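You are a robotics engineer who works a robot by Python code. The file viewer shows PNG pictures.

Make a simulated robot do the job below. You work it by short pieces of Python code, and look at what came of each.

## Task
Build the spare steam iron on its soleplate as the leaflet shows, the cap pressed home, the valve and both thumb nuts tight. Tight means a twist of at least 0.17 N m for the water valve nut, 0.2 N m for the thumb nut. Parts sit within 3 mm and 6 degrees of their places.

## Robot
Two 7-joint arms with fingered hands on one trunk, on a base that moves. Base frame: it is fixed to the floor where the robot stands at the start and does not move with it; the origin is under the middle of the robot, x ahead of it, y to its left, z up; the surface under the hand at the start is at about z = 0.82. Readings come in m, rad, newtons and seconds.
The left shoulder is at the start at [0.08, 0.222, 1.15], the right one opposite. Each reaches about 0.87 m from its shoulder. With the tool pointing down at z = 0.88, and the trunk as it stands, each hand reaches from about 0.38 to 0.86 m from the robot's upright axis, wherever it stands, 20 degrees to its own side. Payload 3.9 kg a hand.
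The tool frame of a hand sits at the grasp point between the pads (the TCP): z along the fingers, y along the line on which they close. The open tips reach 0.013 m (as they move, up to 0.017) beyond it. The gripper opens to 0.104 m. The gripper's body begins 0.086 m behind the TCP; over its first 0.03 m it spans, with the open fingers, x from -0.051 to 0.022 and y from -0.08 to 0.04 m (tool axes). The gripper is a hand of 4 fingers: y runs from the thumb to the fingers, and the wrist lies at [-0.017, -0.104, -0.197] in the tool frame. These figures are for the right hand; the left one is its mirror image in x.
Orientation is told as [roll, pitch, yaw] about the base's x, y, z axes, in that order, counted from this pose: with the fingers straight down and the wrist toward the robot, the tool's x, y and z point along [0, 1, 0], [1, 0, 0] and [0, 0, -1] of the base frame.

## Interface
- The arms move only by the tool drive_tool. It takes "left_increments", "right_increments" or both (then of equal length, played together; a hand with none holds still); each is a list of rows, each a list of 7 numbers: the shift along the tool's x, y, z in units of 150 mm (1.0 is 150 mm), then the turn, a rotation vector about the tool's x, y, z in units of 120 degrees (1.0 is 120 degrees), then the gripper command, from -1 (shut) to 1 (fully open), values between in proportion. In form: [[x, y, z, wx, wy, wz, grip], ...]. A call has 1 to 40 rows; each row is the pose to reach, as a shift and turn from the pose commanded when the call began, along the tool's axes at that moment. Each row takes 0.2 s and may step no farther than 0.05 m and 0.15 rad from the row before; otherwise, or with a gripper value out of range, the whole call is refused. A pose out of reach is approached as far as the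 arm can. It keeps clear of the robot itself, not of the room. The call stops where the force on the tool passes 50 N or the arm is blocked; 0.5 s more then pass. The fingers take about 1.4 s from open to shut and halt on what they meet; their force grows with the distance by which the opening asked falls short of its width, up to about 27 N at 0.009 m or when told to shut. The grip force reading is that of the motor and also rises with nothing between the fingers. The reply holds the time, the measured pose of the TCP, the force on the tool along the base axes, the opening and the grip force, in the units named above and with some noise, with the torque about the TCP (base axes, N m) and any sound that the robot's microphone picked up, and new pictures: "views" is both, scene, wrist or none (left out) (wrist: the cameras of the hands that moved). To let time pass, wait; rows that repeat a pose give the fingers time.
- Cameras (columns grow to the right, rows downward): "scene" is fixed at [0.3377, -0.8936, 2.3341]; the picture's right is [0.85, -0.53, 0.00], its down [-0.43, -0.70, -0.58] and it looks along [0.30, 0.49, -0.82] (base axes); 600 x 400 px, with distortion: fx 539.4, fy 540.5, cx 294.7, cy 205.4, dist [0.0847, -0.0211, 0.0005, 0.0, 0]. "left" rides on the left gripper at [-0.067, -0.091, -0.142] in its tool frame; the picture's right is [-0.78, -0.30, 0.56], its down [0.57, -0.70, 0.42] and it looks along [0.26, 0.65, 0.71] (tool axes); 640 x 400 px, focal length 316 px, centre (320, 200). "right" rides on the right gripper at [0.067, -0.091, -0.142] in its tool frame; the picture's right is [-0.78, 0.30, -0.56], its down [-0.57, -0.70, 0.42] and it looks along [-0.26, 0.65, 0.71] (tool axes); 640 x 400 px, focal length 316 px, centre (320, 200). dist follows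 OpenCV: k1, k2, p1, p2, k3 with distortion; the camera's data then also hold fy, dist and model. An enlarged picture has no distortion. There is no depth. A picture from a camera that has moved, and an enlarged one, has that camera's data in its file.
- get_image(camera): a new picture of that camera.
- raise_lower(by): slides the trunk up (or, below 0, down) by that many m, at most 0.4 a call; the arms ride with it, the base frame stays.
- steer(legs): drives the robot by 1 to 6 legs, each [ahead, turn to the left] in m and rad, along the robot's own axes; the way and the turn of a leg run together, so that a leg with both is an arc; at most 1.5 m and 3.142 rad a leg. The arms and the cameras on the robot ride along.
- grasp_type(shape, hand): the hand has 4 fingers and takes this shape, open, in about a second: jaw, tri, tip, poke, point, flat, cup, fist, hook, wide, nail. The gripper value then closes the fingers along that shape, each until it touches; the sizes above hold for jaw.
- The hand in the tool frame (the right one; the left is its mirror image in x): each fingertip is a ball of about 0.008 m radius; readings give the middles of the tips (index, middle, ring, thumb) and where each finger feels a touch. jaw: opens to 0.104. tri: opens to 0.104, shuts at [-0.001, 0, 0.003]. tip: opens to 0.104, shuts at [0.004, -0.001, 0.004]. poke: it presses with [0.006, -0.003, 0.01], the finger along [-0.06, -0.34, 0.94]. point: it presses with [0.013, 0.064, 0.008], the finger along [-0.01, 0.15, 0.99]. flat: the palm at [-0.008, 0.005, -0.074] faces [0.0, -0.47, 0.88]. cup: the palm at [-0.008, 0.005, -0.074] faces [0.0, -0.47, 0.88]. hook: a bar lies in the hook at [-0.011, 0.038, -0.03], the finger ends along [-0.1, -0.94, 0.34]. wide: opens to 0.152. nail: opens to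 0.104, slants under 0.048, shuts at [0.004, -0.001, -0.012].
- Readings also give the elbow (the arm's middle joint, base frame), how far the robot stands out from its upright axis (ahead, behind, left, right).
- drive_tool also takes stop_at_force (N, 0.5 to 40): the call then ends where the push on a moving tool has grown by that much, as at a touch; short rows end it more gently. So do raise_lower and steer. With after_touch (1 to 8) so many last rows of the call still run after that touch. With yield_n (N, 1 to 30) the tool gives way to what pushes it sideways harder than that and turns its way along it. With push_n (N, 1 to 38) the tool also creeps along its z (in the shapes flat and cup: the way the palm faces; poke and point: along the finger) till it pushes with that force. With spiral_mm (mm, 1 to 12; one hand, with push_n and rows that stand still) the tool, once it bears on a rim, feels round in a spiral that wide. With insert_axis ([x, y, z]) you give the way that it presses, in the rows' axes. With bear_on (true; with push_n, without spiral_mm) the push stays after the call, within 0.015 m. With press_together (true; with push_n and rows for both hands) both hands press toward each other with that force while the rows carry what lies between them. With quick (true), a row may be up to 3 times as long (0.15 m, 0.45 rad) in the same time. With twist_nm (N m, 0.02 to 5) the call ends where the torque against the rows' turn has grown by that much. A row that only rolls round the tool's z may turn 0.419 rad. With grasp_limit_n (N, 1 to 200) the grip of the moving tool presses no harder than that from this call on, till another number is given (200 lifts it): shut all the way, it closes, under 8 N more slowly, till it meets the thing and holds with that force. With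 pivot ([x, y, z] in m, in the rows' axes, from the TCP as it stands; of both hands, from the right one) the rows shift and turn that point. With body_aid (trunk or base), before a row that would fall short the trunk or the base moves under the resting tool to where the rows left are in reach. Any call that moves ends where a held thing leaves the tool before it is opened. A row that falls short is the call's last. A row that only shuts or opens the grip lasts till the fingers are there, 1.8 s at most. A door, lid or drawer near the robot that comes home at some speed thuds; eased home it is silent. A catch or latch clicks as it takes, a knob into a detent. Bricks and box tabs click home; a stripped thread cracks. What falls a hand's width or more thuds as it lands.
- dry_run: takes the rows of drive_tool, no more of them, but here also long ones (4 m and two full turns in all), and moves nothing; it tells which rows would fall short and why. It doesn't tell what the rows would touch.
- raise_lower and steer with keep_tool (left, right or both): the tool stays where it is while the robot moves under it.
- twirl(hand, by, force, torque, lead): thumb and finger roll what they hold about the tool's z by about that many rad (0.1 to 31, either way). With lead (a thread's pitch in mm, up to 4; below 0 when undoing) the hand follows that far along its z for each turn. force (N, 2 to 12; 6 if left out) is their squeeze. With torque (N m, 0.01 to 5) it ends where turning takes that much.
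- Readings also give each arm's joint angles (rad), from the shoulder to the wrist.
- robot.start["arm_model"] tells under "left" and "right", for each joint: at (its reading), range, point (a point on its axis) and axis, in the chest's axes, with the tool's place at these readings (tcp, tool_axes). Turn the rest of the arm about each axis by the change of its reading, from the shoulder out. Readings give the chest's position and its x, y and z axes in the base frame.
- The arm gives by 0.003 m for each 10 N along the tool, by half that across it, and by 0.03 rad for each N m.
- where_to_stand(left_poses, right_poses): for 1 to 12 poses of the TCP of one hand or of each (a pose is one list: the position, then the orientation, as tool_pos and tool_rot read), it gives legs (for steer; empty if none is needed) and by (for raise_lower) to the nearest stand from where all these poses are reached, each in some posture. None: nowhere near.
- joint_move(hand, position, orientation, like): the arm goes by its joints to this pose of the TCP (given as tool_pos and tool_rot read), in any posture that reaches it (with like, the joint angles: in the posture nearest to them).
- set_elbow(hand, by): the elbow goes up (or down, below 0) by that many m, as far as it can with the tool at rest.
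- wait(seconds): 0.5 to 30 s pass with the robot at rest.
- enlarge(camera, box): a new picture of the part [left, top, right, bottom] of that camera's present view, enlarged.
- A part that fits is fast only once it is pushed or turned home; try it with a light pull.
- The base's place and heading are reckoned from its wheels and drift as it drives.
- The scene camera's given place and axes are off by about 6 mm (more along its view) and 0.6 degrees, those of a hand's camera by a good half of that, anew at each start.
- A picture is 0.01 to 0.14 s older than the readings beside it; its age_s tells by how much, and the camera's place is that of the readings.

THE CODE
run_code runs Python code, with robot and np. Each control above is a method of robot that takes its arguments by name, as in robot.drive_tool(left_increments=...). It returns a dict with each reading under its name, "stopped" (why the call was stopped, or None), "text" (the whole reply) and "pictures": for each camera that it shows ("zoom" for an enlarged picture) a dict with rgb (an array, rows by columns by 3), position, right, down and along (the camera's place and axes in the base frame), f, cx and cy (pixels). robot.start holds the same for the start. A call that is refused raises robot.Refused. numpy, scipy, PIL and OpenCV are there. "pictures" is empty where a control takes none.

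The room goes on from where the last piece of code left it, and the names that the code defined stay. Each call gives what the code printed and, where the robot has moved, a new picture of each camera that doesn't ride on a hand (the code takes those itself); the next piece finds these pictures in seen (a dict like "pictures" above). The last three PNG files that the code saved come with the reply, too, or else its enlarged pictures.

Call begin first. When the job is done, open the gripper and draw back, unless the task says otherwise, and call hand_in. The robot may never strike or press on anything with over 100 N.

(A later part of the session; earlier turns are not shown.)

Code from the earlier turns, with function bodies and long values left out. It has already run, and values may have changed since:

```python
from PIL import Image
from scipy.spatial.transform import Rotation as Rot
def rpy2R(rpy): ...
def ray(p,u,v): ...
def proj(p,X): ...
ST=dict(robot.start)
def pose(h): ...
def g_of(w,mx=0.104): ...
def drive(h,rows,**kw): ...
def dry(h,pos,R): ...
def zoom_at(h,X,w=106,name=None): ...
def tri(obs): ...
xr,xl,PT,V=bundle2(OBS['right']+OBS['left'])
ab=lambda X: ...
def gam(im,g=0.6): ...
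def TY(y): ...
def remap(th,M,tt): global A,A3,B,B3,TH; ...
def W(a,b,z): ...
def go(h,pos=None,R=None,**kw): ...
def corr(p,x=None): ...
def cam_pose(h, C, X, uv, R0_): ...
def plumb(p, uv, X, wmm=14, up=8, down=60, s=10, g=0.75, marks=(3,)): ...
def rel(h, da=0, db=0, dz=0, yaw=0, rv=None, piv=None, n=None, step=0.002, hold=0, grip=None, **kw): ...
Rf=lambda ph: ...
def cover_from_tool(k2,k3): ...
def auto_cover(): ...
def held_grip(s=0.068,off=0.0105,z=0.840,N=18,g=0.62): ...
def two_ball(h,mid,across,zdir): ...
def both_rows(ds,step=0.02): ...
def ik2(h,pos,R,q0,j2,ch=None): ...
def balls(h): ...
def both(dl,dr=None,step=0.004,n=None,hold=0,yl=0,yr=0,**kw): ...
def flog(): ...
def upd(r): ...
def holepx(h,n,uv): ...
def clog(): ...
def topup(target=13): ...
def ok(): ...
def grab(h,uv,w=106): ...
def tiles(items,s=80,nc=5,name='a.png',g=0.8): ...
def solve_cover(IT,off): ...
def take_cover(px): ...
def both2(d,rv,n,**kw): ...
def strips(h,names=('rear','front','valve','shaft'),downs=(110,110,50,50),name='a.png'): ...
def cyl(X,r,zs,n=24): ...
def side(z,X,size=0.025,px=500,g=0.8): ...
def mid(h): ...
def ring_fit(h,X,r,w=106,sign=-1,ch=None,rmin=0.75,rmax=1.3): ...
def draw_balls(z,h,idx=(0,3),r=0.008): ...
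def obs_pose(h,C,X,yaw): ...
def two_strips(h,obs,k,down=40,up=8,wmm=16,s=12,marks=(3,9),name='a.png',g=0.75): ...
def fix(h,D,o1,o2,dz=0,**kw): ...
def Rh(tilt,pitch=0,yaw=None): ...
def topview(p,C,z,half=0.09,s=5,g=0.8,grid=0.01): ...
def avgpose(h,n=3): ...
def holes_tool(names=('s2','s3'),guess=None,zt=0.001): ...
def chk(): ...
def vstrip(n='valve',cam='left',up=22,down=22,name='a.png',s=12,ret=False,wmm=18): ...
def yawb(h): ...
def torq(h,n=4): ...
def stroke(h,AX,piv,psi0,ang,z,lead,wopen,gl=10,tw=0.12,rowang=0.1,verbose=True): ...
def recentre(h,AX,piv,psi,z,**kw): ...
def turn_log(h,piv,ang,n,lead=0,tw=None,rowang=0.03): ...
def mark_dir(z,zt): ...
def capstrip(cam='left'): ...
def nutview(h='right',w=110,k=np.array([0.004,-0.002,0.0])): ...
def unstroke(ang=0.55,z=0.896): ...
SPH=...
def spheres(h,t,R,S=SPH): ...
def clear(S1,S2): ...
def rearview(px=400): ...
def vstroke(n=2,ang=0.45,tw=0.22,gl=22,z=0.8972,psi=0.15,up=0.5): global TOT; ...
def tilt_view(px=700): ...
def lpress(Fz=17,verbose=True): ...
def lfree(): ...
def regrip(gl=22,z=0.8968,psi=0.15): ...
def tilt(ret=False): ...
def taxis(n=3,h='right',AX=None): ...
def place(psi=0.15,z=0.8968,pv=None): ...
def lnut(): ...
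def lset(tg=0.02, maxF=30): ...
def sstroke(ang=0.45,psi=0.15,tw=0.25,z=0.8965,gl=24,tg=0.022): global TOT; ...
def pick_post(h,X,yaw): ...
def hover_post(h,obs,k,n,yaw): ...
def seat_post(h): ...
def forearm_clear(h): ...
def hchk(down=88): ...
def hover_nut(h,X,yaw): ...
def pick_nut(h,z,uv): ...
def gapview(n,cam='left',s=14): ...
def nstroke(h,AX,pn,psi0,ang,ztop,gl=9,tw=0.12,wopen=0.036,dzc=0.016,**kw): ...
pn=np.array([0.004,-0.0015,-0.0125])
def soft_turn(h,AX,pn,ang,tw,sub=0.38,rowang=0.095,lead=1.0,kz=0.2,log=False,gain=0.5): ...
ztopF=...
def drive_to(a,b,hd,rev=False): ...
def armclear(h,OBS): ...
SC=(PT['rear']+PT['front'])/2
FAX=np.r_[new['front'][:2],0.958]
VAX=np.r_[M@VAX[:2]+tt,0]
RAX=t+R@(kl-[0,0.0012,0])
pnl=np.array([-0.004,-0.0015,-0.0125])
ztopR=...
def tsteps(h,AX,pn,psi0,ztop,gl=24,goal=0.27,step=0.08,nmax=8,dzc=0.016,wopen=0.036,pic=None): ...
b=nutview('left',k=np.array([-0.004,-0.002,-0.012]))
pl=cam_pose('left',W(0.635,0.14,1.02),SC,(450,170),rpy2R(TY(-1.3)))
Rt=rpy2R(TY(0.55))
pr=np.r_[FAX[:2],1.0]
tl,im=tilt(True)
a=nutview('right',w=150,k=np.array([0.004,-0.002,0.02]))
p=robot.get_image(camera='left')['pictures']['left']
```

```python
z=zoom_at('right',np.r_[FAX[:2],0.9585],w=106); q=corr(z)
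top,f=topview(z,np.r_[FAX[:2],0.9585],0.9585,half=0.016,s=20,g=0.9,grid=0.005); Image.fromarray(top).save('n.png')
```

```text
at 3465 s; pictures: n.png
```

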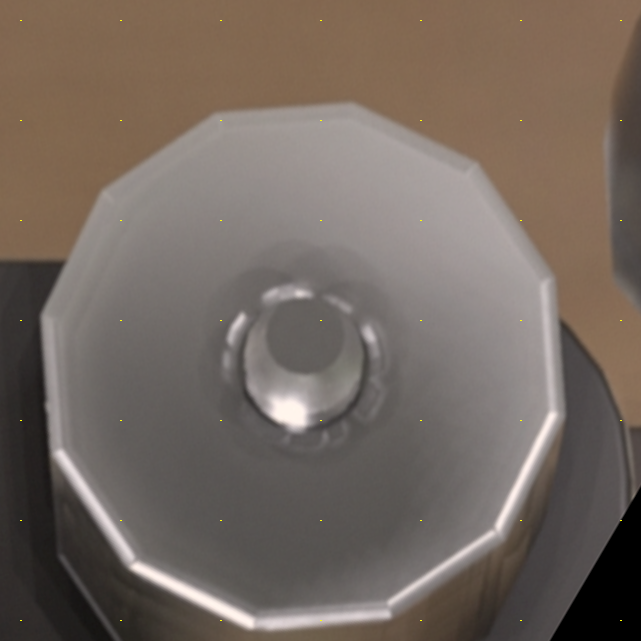

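```python
FAX=f(306,335); print(FAX)
Ts=tsteps('right',FAX,pn,0.55,ztopF,gl=26,goal=0.27,step=0.1,nmax=9)
drive('right',[[0,0,0,0,0,0,g_of(0.036)]]*2)
recentre('right',FAX,pn,0.55,0.965)
z=zoom_at('right',np.r_[FAX[:2],0.9585],w=106)
top2,f=topview(z,np.r_[FAX[:2],0.9585],0.9585,half=0.016,s=20,g=0.9,grid=0.005); Image.fromarray(np.hstack([top,top2])).save('n.png')
```

```text
[0.6417 0.0142 0.9585]
grip 0.0103 [[0.008, 0.0092, -0.0123], None, None, [-0.0006, -0.0142, -0.0131]] -0.052 [-0.5  1.2  0.4]
at 3475 s; pictures: scene, n.png
```

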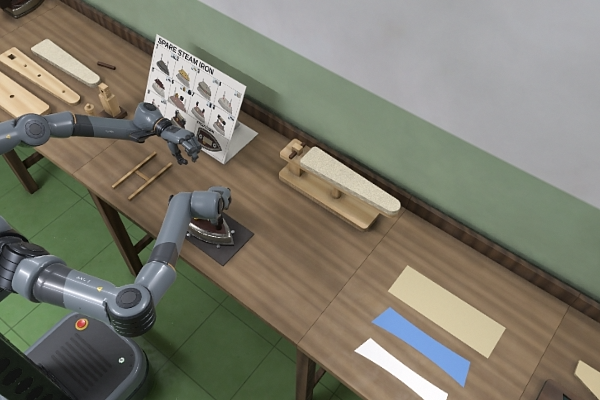

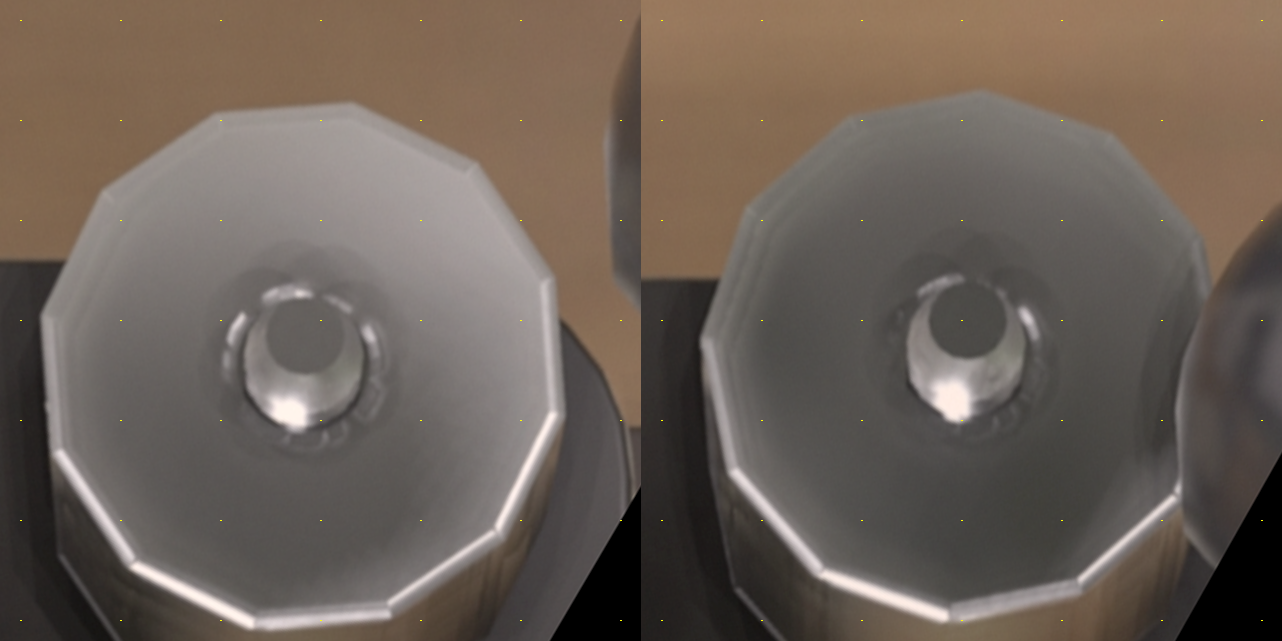

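```python
for i in range(4):
    r,a_,Ts=nstroke('right',FAX,pn,0.5,0.8,ztopF,gl=20,tw=0.3,sub=0.2,rowang=0.05,log=True); ztopF-=a_/2/np.pi/1000
    if r['stopped'] or max(np.abs(Ts))>0.21: break
drive('right',[[0,0,0,0,0,0,g_of(0.036)]]*2)
tl,im=tilt(True); print('tilt',tl); Image.fromarray(im).save('t.png')
```

```text
0.2 0.147 [-0.8  0.5  0.3] 0.0189 20.0 True
     0.39 0.149 [-0.3  0.   0.1] 0.0185 19.3 True
     0.59 0.167 [-0.9 -1.  -0. ] 0.0186 20.4 True
     0.79 0.177 [ 0.5 -1.7  0.4] 0.0186 19.9 True
t 3491.0 turned 0.79 True True w 0.0203 0.0186 T [0.15 0.15 0.17 0.18] Fmax 1.8 z 0.9388 None 
     0.19 0.123 [ 1.8 -1.8  0.7] 0.0194 20.2 True
     0.4 0.028 [ 6.  -7.7  0.6] 0.0108 19.8 True
t 3503.7 turned 0.4 True True w 0.021 0.0108 T [0.12 0.03] Fmax 9.8 z 0.9375 None 
     0.19 0.082 [-3.2  0.7  0.4] 0.0146 20.5 True
     0.4 -0.02 [ 5.7 -3.8  0.4] 0.0082 19.6 True
t 3517.4 turned 0.4 True True w 0.0217 0.0082 T [ 0.08 -0.02] Fmax 6.9 z 0.9384 None 
     0.19 0.16 [0.5 2.6 0.1] 0.0126 20.0 True
     0.39 0.138 [-5.1  7.2  0.7] 0.0094 19.7 True
t 3531.6 turned 0.39 True True w 0.0155 0.0094 T [0.16 0.14] Fmax 8.8 z 0.9389 None 
tilt 0.005
at 3534 s; pictures: scene, t.png
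```

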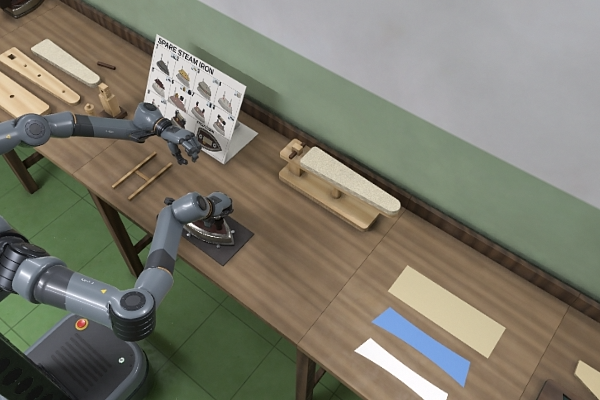

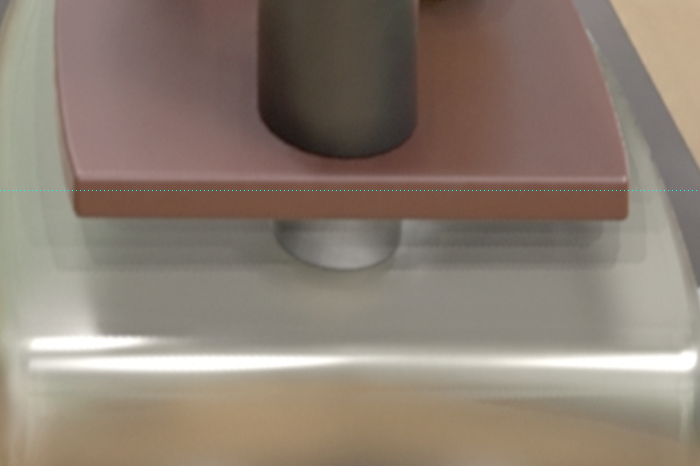

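```python
recentre('right',FAX,pn,0.5,0.945); rel('right',0,0,70,step=0.012)
for psi in [0.2,-0.2,-0.5,-0.8]:
    Rt=rpy2R(TY(psi)); print(psi,dry('left',np.r_[FAX[:2],0.94],Rt)[:200])
po=cam_pose('right',W(0.50,-0.47,1.07),SC,(190,170),rpy2R(TY(1.17))); print(ab(po[0]),po[0],dry('right',po[0],po[1]))
```

```text
0.2 left hand would fall short: row 8, 9 (row 8: the arm would meet the robot's body; short by 0.004 m and 0.035 rad; no clear posture reaches the last pose from here; it does with the tool turned by [-0.
-0.2 left hand would fall short: row 8 (row 8: the arm would meet the robot's body; short by 0.012 m and 0.07 rad; no clear posture reaches the last pose from here; it does with the base 0.1 m ahead and 0.
-0.5 left hand would fall short: row 6 (row 6: the arm would meet the robot's body; short by 0.005 m and 0.035 rad; no clear posture reaches the last pose from here; it does with the base 0.1 m ahead and 0
-0.8 left hand would fall short: row 5 (row 5: the arm would meet the robot's body; short by 0.025 m and 0.122 rad; another posture of the arm reaches the last pose; with body_aid the robot looks for a pla
[ 0.6268 -0.3549] [ 0.7109 -0.1163  1.0104] every row is in reach
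right fingertips at the last pose, as now bent (base frame): [[0.704, -0.101, 1.035], [0.721, -0.147, 1.043], [0.739, -0.156, 1.047], [0.708, -0.143, 1.003]]
at 3537 s; pictures: scene
```

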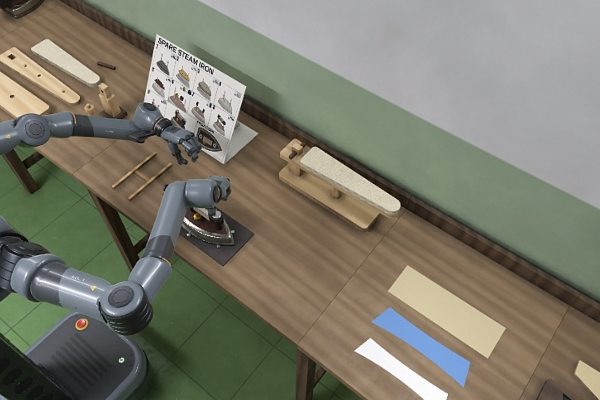

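```python
print(pose('right')[0])
upd(robot.grasp_type(shape='tri',hand='right'))
for w in [0.044,0.034,0.026,0.02]:
    drive('right',[[0,0,0,0,0,0,g_of(w)]]*2,grasp_limit_n=20); print(w,ST['right_grip_width'],ST['right_fingertips'])
p=robot.get_image(camera='left')['pictures']['left']; Image.fromarray(gam(p['rgb'],0.8)).resize((1280,800),Image.BICUBIC).save('l.png')
p=robot.get_image(camera='right')['pictures']['right']; Image.fromarray(gam(p['rgb'],0.8)).resize((1280,800),Image.BICUBIC).save('r.png')
```

```text
[0.6472 0.0094 1.0161]
0.044 0.0441 [[0.0087, 0.0301, 0.004], [-0.0114, 0.0301, 0.0042], [-0.0307, -0.0071, -0.0537], [0.0, -0.0307, 0.0028]]
0.034 0.0335 [[0.0095, 0.0257, 0.0035], [-0.0106, 0.0254, 0.004], [-0.0307, -0.0071, -0.0537], [0.0001, -0.0245, 0.0028]]
0.026 0.0231 [[0.0079, 0.0191, 0.0042], [-0.0106, 0.0197, 0.0029], [-0.0294, -0.0067, -0.0544], [0.0002, -0.016, 0.0029]]
0.02 0.0199 [[0.0078, 0.0179, 0.0041], [-0.0109, 0.0188, 0.0036], [-0.0297, -0.0066, -0.0548], [0.0003, -0.0194, 0.0035]]
at 3542 s; pictures: scene, l.png, r.png
```

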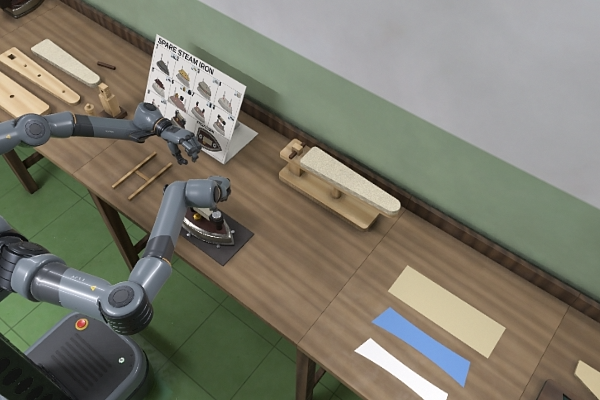

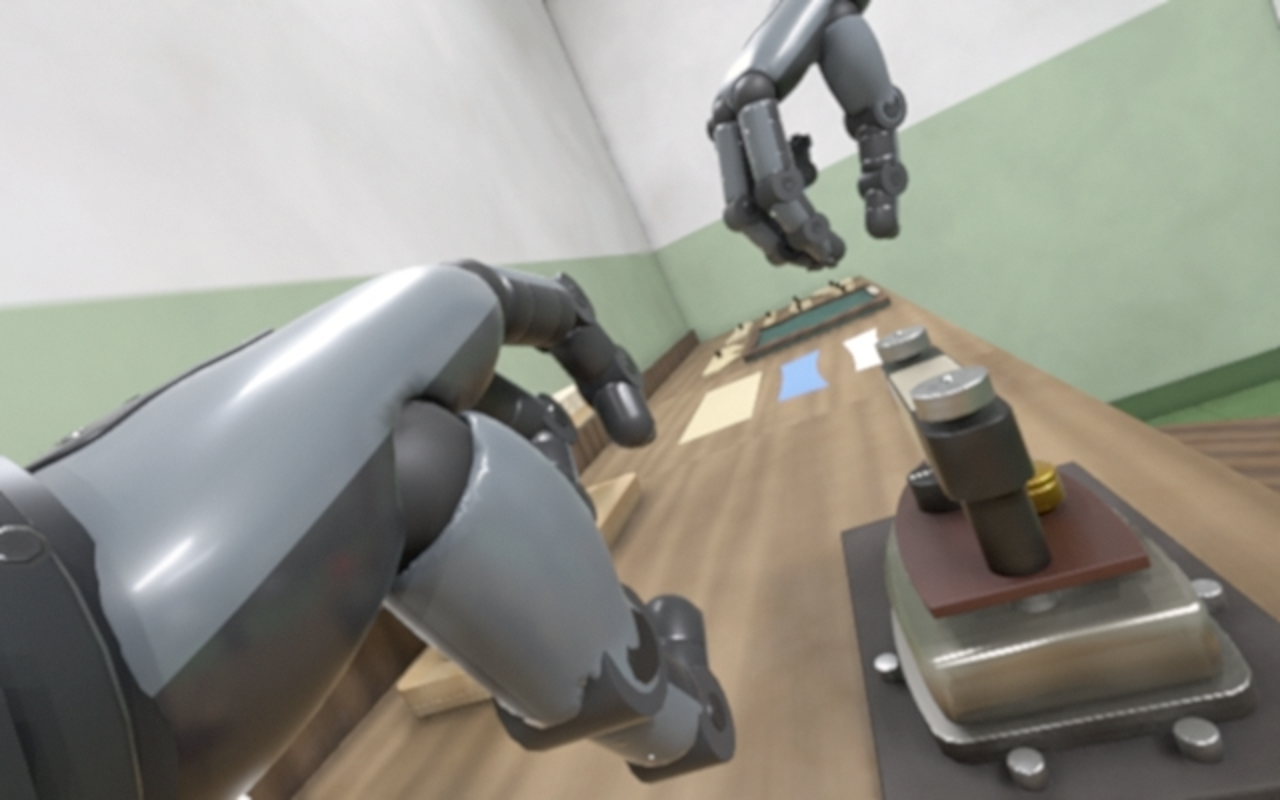

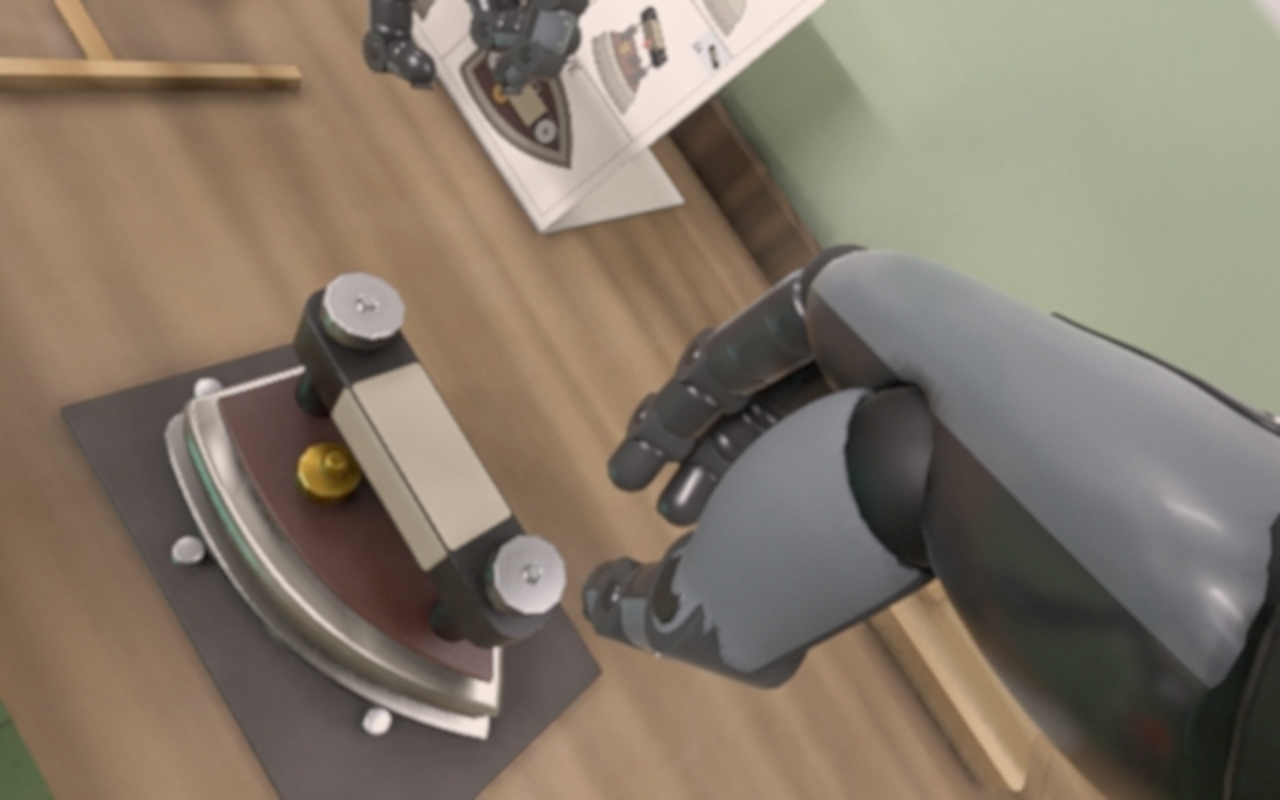

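```python
pt3=np.array([-0.001,0.001,0.0035])
drive('right',[[0,0,0,0,0,0,g_of(0.042)]]*2)
recentre('right',FAX,pt3,0.35,0.975)
z=zoom_at('right',np.r_[FAX[:2],0.9585],w=106)
top,f=topview(z,np.r_[FAX[:2],0.9585],0.9585,half=0.016,s=20,g=0.9,grid=0.005); Image.fromarray(top).save('n.png')
r=recentre('right',FAX,pt3,0.35,0.956,stop_at_force=4); print(pose('right')[0],ST['right_ft_force'])
drive('right',[[0,0,0,0,0,0,-1]]*2,grasp_limit_n=14); print(ST['right_grip_width'],ST['right_touch'],taxis(3,'right',FAX))
z=zoom_at('left',np.r_[FAX[:2],0.955],w=90); Image.fromarray(gam(z['rgb'],0.7)).save('l.png')
```

```text
[0.6431 0.0138 0.9571] [-0.7, 1.0, 0.4]
0.0175 [[0.0054, 0.0102, 0.0053], [-0.0089, 0.0112, 0.002], None, [-0.0009, -0.0117, 0.0033]] (np.float64(-0.011), array([-0.6,  1.6,  0.4]))
at 3549 s; pictures: scene, n.png, l.png
```

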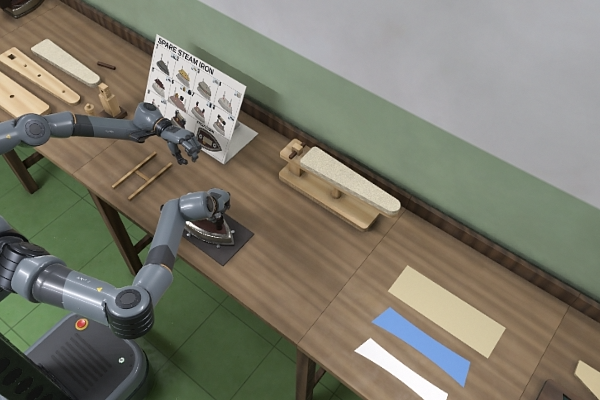

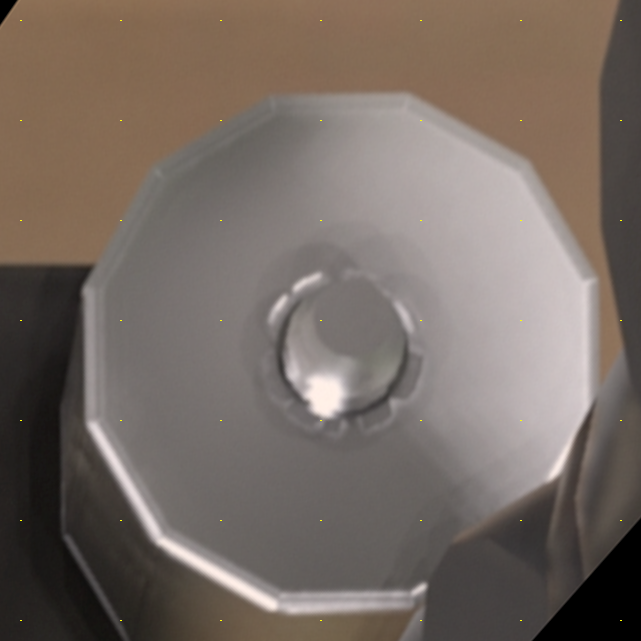

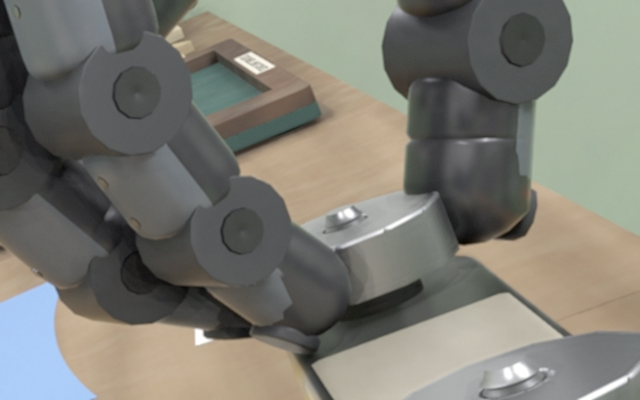

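```python
FAX=f(356,316)
def twist(h,AX,pn,goal=0.27,step=0.1,nmax=8):
    y0=yawb(h); Ts=[]; T,F=taxis(2,h,AX)
    for i in range(nmax):
        dv=np.clip(np.r_[F[:2],0]/5,-0.8,0.8); f_=ab(dv)
        r=rel(h,f_[0],f_[1],np.clip(F[2]*0.2,-0.5,0.5),yaw=-step,piv=pn,n=2)
        T,F=taxis(4,h,AX); Ts.append(T); print('   ',round(y0-yawb(h),2),T,F,ST[h+'_grip_width'],ST[h+'_finger_force'],ST.get(h+'_touch'),ST.get('heard'))
        if r['stopped'] or T>goal or ST[h+'_grip_width']<0.011 or np.linalg.norm(F)>12: break
    return Ts
drive('right',[[0,0,0,0,0,0,-1]]*2,grasp_limit_n=23)
Ts=twist('right',FAX,pt3,goal=0.27,step=0.1,nmax=8)
z=zoom_at('left',np.r_[FAX[:2],0.955],w=90); Image.fromarray(gam(z['rgb'],0.7)).save('l.png')
```

```text
0.09 0.083 [0.  2.3 0. ] 0.0151 22.6 [[0.0045, 0.0111, 0.0045], [-0.0084, 0.0123, 0.003], None, [-0.0004, -0.0125, 0.0026]] None
    0.19 0.205 [-1.  1. -0.] 0.0152 22.7 [[0.0049, 0.0115, 0.0036], [-0.0077, 0.0133, 0.003], None, [0.0, -0.0126, 0.0027]] None
    0.29 0.293 [-1.6  1.4 -0.1] 0.0152 23.1 [[0.0037, 0.011, 0.0046], [-0.0086, 0.0132, 0.0028], None, [-0.0008, -0.0126, 0.0029]] None
at 3560 s; pictures: scene, l.png
```

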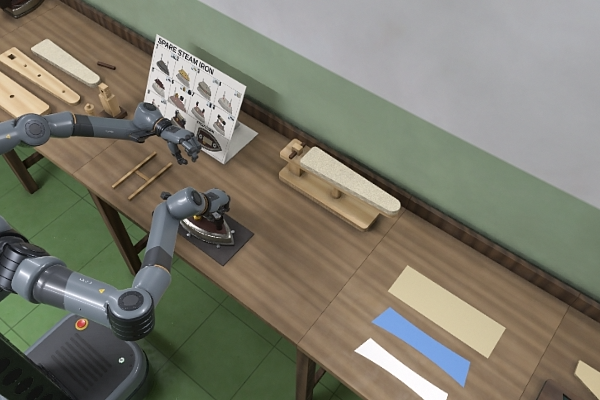

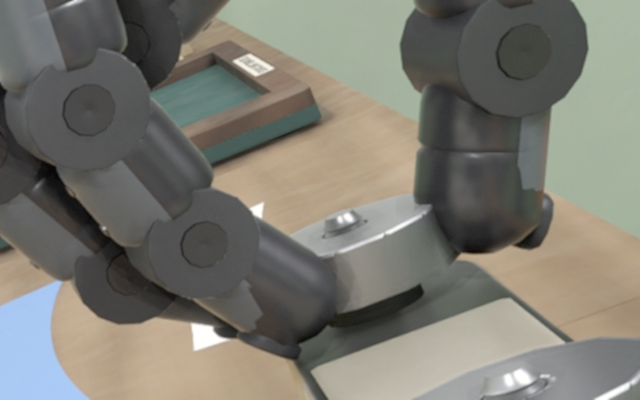

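```python
l1=gam(z['rgb'],0.7)
Ts=twist('right',FAX,pt3,goal=0.33,step=0.05,nmax=3)
z=zoom_at('left',np.r_[FAX[:2],0.955],w=90); l2=gam(z['rgb'],0.7)
rel('right',yaw=0.15,piv=pt3,n=3); print(taxis(2,'right',FAX))
drive('right',[[0,0,0,0,0,0,g_of(0.042)]]*2)
recentre('right',FAX,pt3,yawb('right'),0.962); recentre('right',FAX,pt3,0.35,0.975)
z=zoom_at('right',np.r_[FAX[:2],0.9585],w=106)
top2,f=topview(z,np.r_[FAX[:2],0.9585],0.9585,half=0.016,s=20,g=0.9,grid=0.005); Image.fromarray(np.hstack([top,top2])).save('n.png')
Image.fromarray(np.hstack([l1,l2])).save('l.png')
```

```text
0.05 0.266 [-0.4  1.4  0.2] 0.0153 23.2 [[0.0038, 0.0081, 0.0026], [-0.0097, 0.0118, 0.0027], None, [0.0059, -0.0069, 0.0006]] None
    0.11 -0.075 [-0.7 11.  -0.1] 0.0145 23.1 [[0.0019, 0.0029, 0.0019], [-0.0124, 0.0143, 0.0044], None, [-0.0022, -0.0081, 0.0007]] None
    0.15 -0.002 [-2.  13.8  0. ] 0.0142 22.5 [[0.0012, 0.0032, 0.0019], [-0.0132, 0.0139, 0.0029], None, [-0.003, -0.0085, 0.0026]] None
(np.float64(-0.019), array([-4.6, 13.1,  0.3]))
at 3576 s; pictures: scene, n.png, l.png
```

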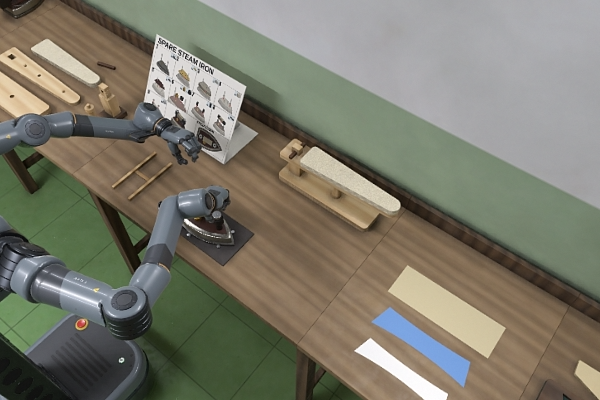

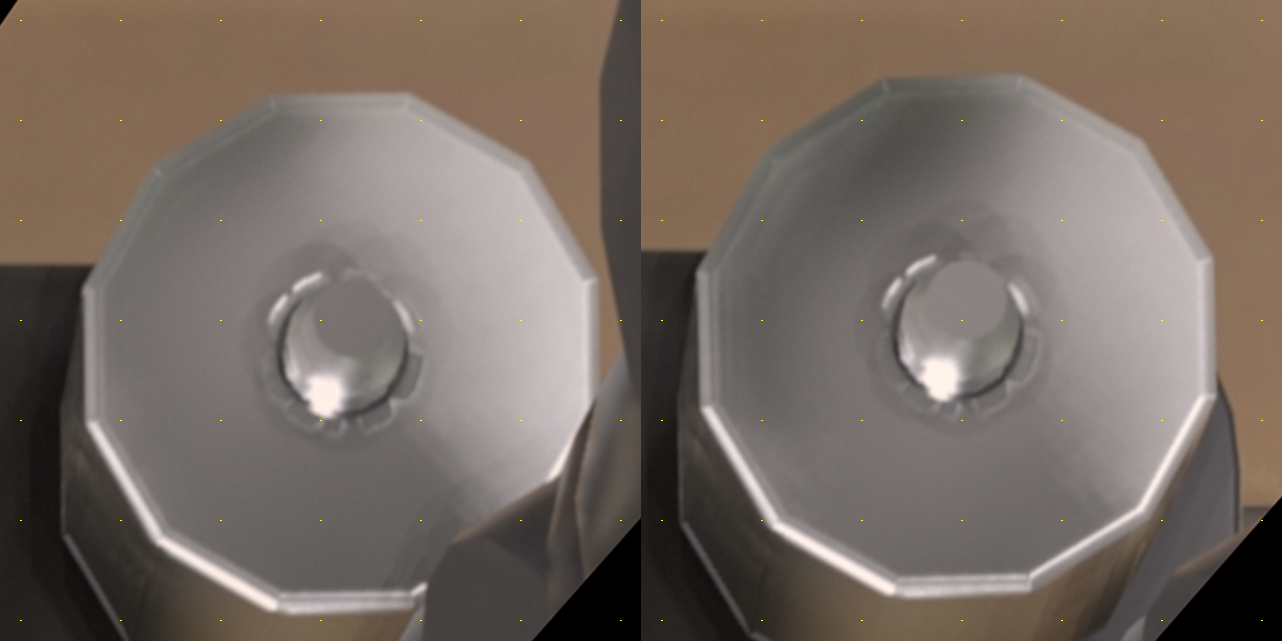

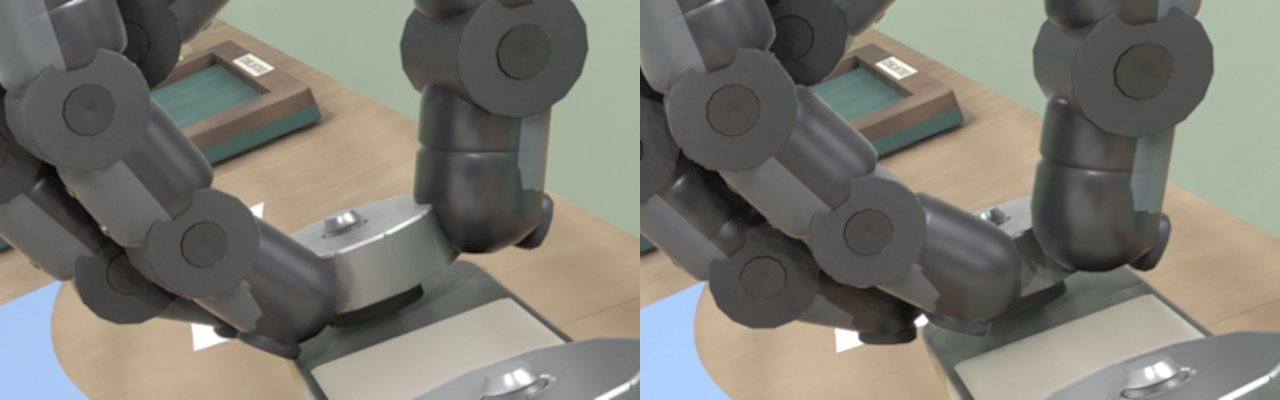

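```python
recentre('right',FAX,pt3,0.35,1.02)
upd(robot.grasp_type(shape='nail',hand='right')); drive('right',[[0,0,0,0,0,0,g_of(0.036)]]*2)
go('right',po[0]+[0,0,0.02],po[1]); go('right',po[0],po[1])
print({k:(np.round(ab(v),4),v[2]) for k,v in PT.items()})
zr=zoom_at('right',np.r_[VAX[:2],0.89],w=80); zl=zoom_at('left',np.r_[VAX[:2],0.89],w=80)
Image.fromarray(np.hstack([gam(zr['rgb'],0.7),gam(zl['rgb'],0.7)])).save('v.png')
```

```text
{'cov0': (array([ 0.6229, -0.4325]), np.float64(0.8488)), 'cov1': (array([ 0.6037, -0.4683]), np.float64(0.8488)), 'cov2': (array([ 0.6333, -0.4974]), np.float64(0.8488)), 'cov3': (array([ 0.6221, -0.5445]), np.float64(0.8488)), 'front': (array([ 0.6078, -0.2091]), np.float64(0.9585)), 'g0': (array([ 0.4421, -0.5501]), np.float64(0.8236569178622452)), 'g1': (array([ 0.4779, -0.5698]), np.float64(0.8237822020830143)), 'g2': (array([ 0.5075, -0.5401]), np.float64(0.8238342462839071)), 'g3': (array([ 0.5545, -0.5518]), np.float64(0.8240132630229458)), 'mat3': (array([ 0.5322, -0.2881]), np.float64(0.8263739015534404)), 'matc': (array([ 0.683 , -0.2884]), np.float64(0.8260950712994668)), 'p1': (array([ 0.6321, -0.0612]), np.float64(0.8372520425765001)), 'p2': (array([ 0.583 , -0.0607]), np.float64(0.8360628312796579)), 'p3': (array([ 0.5452, -0.1273]), np.float64(0.8355155870229629)), 'p4': (array([ 0.573 , -0.2321]), np.float64(0.8357570340161882)), 'p5': (array([ 0.6421, -0.2321]), np.float64(0.8368349126532306)), 'p6': (array([ 0.6703, -0.1274]), np.float64(0.8361784844057245)), 'postL': (array([0.7832, 0.1849]), np.float64(0.8557)), 'rear': (array([ 0.608 , -0.0973]), np.float64(0.9585)), 's0': (array([0.6817, 0.2274]), np.float64(0.8385915161874496)), 's1': (array([0.6626, 0.1915]), np.float64(0.8386105837553978)), 's2': (array([0.6923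, 0.1627]), np.float64(0.8386657746618276)), 'sa': (array([0.7126, 0.2421]), np.float64(0.8395746185212317)), 'sb': (array([0.6421, 0.242 ]), np.float64(0.8385032129840656)), 'shaft': (array([ 0.6187, -0.1621]), np.float64(0.8925)), 'valve': (array([ 0.5889, -0.1333]), np.float64(0.8935)), 'handle': (array([ 0.9368, -0.936 ]), np.float64(0.84)), 'spR': (array([ 0.9888, -0.7051]), np.float64(0.8305)), 'cap': (array([ 0.8374, -0.6371]), np.float64(0.8365)), 'nutR': (array([ 0.764 , -0.6362]), np.float64(0.8335)), 'spL': (array([0.5907, 0.4757]), np.float64(0.8305)), 'valveN': (array([ 0.6333, -0.3686]), np.float64(0.847)), 'nutL': (array([0.9241, 0.5482]), np.float64(0.8335)), 'postR': (array([ 0.8047, -0.1258]), np.float64(0.8565)), 'h0': (array([ 0.6338, -0.5855]), np.float64(0.8467)), 'h3': (array([ 0.6508, -0.6956]), np.float64(0.8467)), 's3': (array([0.6812, 0.1157]), np.float64(0.8385949491116387))}
at 3585 s; pictures: scene, v.png
```

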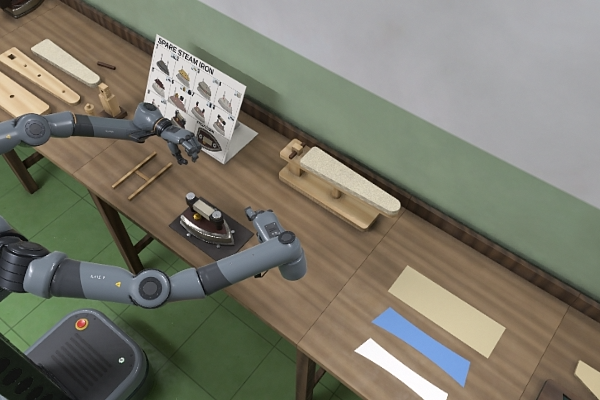

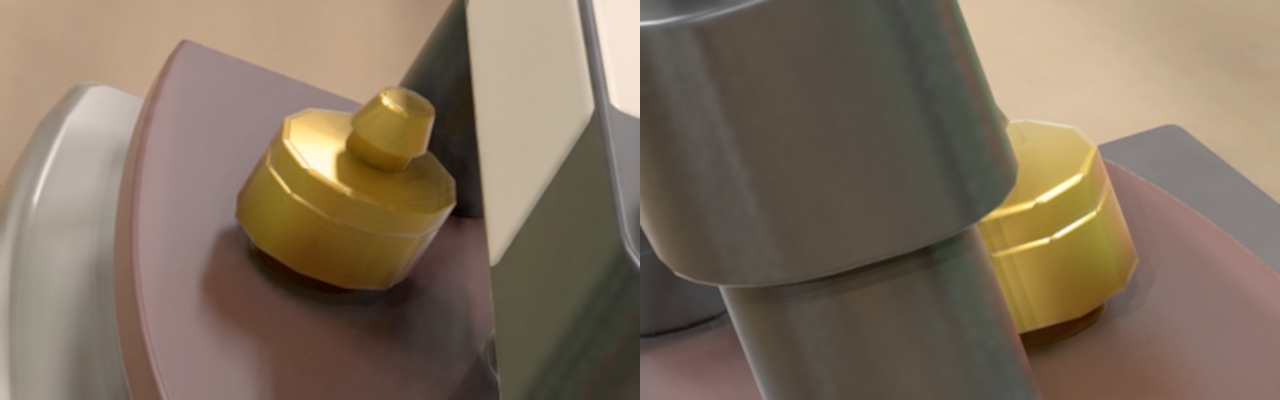

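```python
q=corr(zr); X=np.r_[VAX[:2],0.8935]
im=plumb(zr,proj(q,X),X,down=22,up=16,s=18,wmm=16,marks=(12,),g=0.7)[0]; Image.fromarray(im).save('v.png')
o,d=ray(q,*proj(q,X)); print('elev',np.degrees(np.arcsin(-d[2])))
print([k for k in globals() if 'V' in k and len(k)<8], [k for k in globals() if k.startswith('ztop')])
def Rside(psi,tl,h='left'):
    # closing along b (psi=0), fingers slanting toward +a by tl, then yawed by psi
    R0_=rpy2R(TY(-np.pi/2 if h=='left' else np.pi/2))
    return Rot.from_rotvec([0,0,psi]).as_matrix()@Rot.from_rotvec(-B3*tl).as_matrix()@R0_
for psi in [0.3,0,-0.2]:
    R=Rside(psi,0.75); print(psi,'z axis',ab(R[:,2]),R[2,2],'y',ab(R[:,1]))
    t=np.r_[VAX[:2],0.891]-R@pnl; print(dry('left',t,R)[:300])
print(SPH)
```

```text
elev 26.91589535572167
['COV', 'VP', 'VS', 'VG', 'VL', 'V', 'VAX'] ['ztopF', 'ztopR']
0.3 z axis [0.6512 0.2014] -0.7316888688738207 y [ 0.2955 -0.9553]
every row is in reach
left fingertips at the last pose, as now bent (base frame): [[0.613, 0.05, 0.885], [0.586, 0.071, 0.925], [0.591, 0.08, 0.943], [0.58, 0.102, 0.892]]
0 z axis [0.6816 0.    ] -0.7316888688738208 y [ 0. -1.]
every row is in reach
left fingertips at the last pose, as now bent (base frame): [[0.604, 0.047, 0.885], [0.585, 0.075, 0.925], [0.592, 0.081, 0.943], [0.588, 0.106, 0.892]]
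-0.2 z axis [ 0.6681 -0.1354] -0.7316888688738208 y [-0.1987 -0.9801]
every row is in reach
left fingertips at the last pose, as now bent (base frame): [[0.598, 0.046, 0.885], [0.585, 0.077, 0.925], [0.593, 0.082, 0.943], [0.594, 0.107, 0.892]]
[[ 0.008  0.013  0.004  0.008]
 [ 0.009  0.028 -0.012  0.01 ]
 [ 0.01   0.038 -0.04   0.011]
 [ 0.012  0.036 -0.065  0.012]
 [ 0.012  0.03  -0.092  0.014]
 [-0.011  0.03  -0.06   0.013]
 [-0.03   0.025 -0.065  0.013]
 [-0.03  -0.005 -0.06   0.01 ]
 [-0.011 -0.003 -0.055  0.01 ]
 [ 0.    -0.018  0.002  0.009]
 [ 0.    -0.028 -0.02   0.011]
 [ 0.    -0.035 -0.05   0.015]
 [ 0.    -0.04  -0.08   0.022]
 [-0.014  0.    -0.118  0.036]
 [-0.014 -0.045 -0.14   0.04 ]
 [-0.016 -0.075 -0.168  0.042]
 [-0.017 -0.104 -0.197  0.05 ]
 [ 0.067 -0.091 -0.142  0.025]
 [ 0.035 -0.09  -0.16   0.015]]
at 3585 s; pictures: scene, v.png
```

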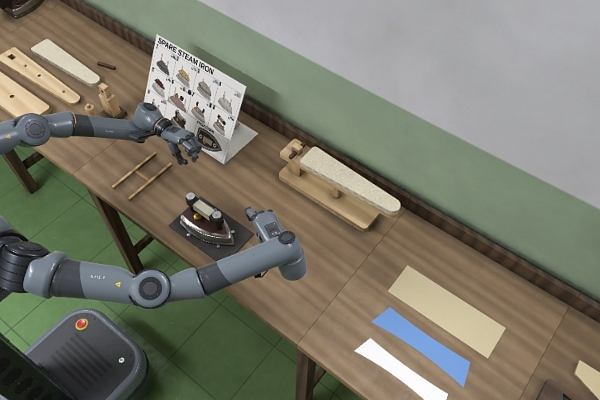

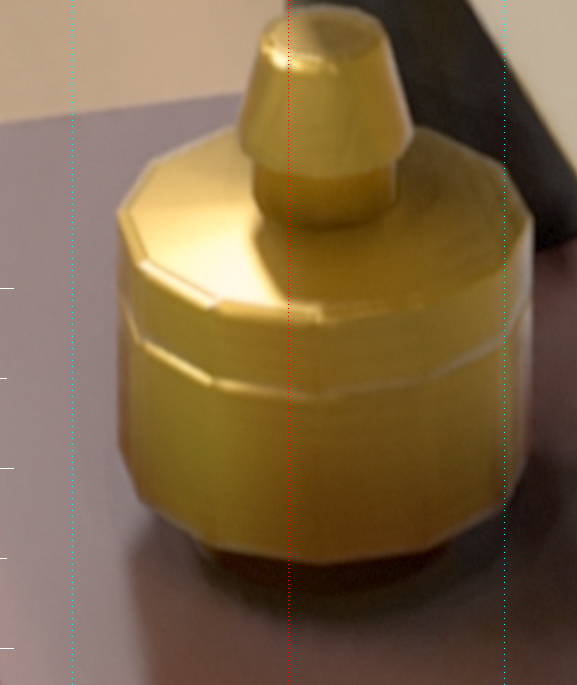

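```python
TL=0.75; R=Rside(0.2,TL); GV=np.r_[VAX[:2],0.8915]
t0,R0l=pose('left'); go('left',t0+[0,0,0.09],R0l)
go('left',W(0.53,-0.10,1.04),R)
drive('left',[[0,0,0,0,0,0,g_of(0.036)]]*2)
go('left',GV-R@pnl-R[:,2]*0.06+[0,0,0.03],R); go('left',GV-R@pnl-R[:,2]*0.04,R,stop_at_force=5)
print(ST['left_ft_force'],ST['left_joint angles'])
zl=zoom_at('left',np.r_[VAX[:2],0.898],w=106); zr=zoom_at('right',np.r_[VAX[:2],0.898],w=160)
Image.fromarray(np.hstack([gam(zr['rgb'],0.7),gam(zl['rgb'],0.7)])).save('v.png')
p=robot.get_image(camera='left')['pictures']['left']; Image.fromarray(gam(p['rgb'],0.8)).resize((1280,800),Image.BICUBIC).save('l.png')
```

```text
[-1.1, 0.6, 0.5] [1.766, 0.11, -1.991, 1.508, 0.421, -0.754, 1.026]
at 3593 s; pictures: scene, v.png, l.png
```

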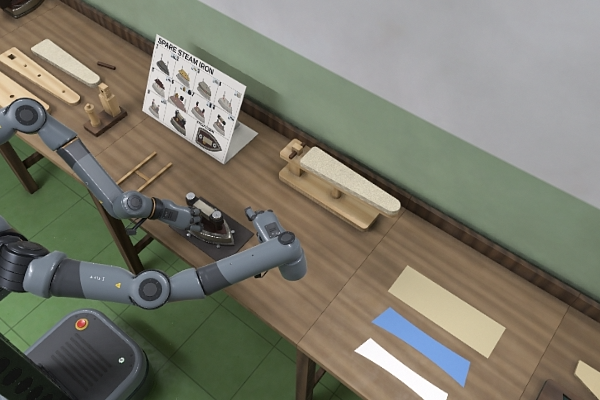

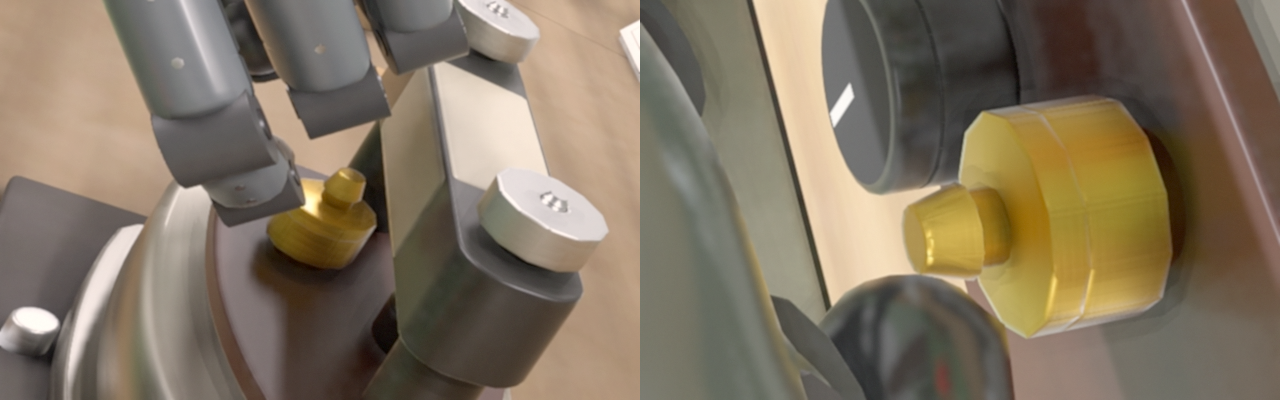

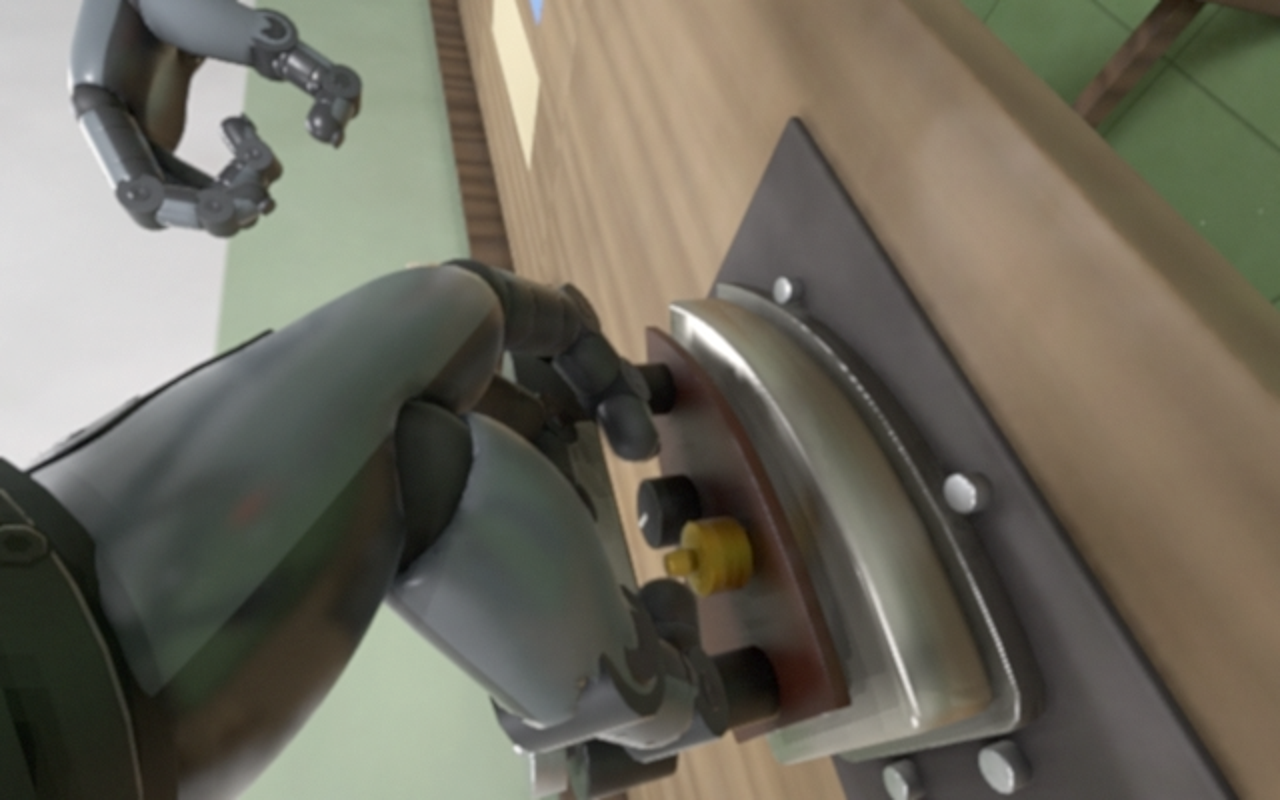

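```python
Xv,e=tri([(corr(zr),(350,174)),(corr(zl),(273,234))]); print(Xv,ab(Xv),e,ab(VAX))
VAX=np.r_[Xv[:2],0]; zV=Xv[2]-0.0165; print(zV)
TL=0.95; R=Rside(0.2,TL); GV=np.r_[VAX[:2],0.8915]
go('left',GV-R@pnl-R[:,2]*0.04,R)
def place(h,X,pn,R,**kw):
    t=avgpose(h,2); Rc=pose(h)[1]; w=Rot.from_matrix(R@Rc.T).as_rotvec(); d=(X-(t+Rc@pn))*1000; dd=ab(d)
    return rel(h,dd[0],dd[1],d[2],rv=w,piv=pn,**kw)
r=place('left',GV-R[:,2]*0.015,pnl,R,stop_at_force=4,step=0.004)
zl=zoom_at('left',np.r_[VAX[:2],0.898],w=106); zr=zoom_at('right',np.r_[VAX[:2],0.91],w=160)
Image.fromarray(np.hstack([gam(zr['rgb'],0.7),gam(zl['rgb'],0.7)])).save('v.png')
print(ST['left_ft_force'],ST['left_fingertips'])
```

```text
[0.6006 0.0763 0.9083] [ 0.5899 -0.136 ] [0.0007 0.0007] [ 0.5884 -0.133 ]
0.8918181390800474
[-3.5, -1.9, 0.4] [[-0.01, 0.0252, -0.0116], [0.0115, -0.0021, -0.0462], [0.0299, -0.0067, -0.0534], [-0.0017, -0.0265, -0.0137]]
at 3598 s; pictures: scene, v.png
```

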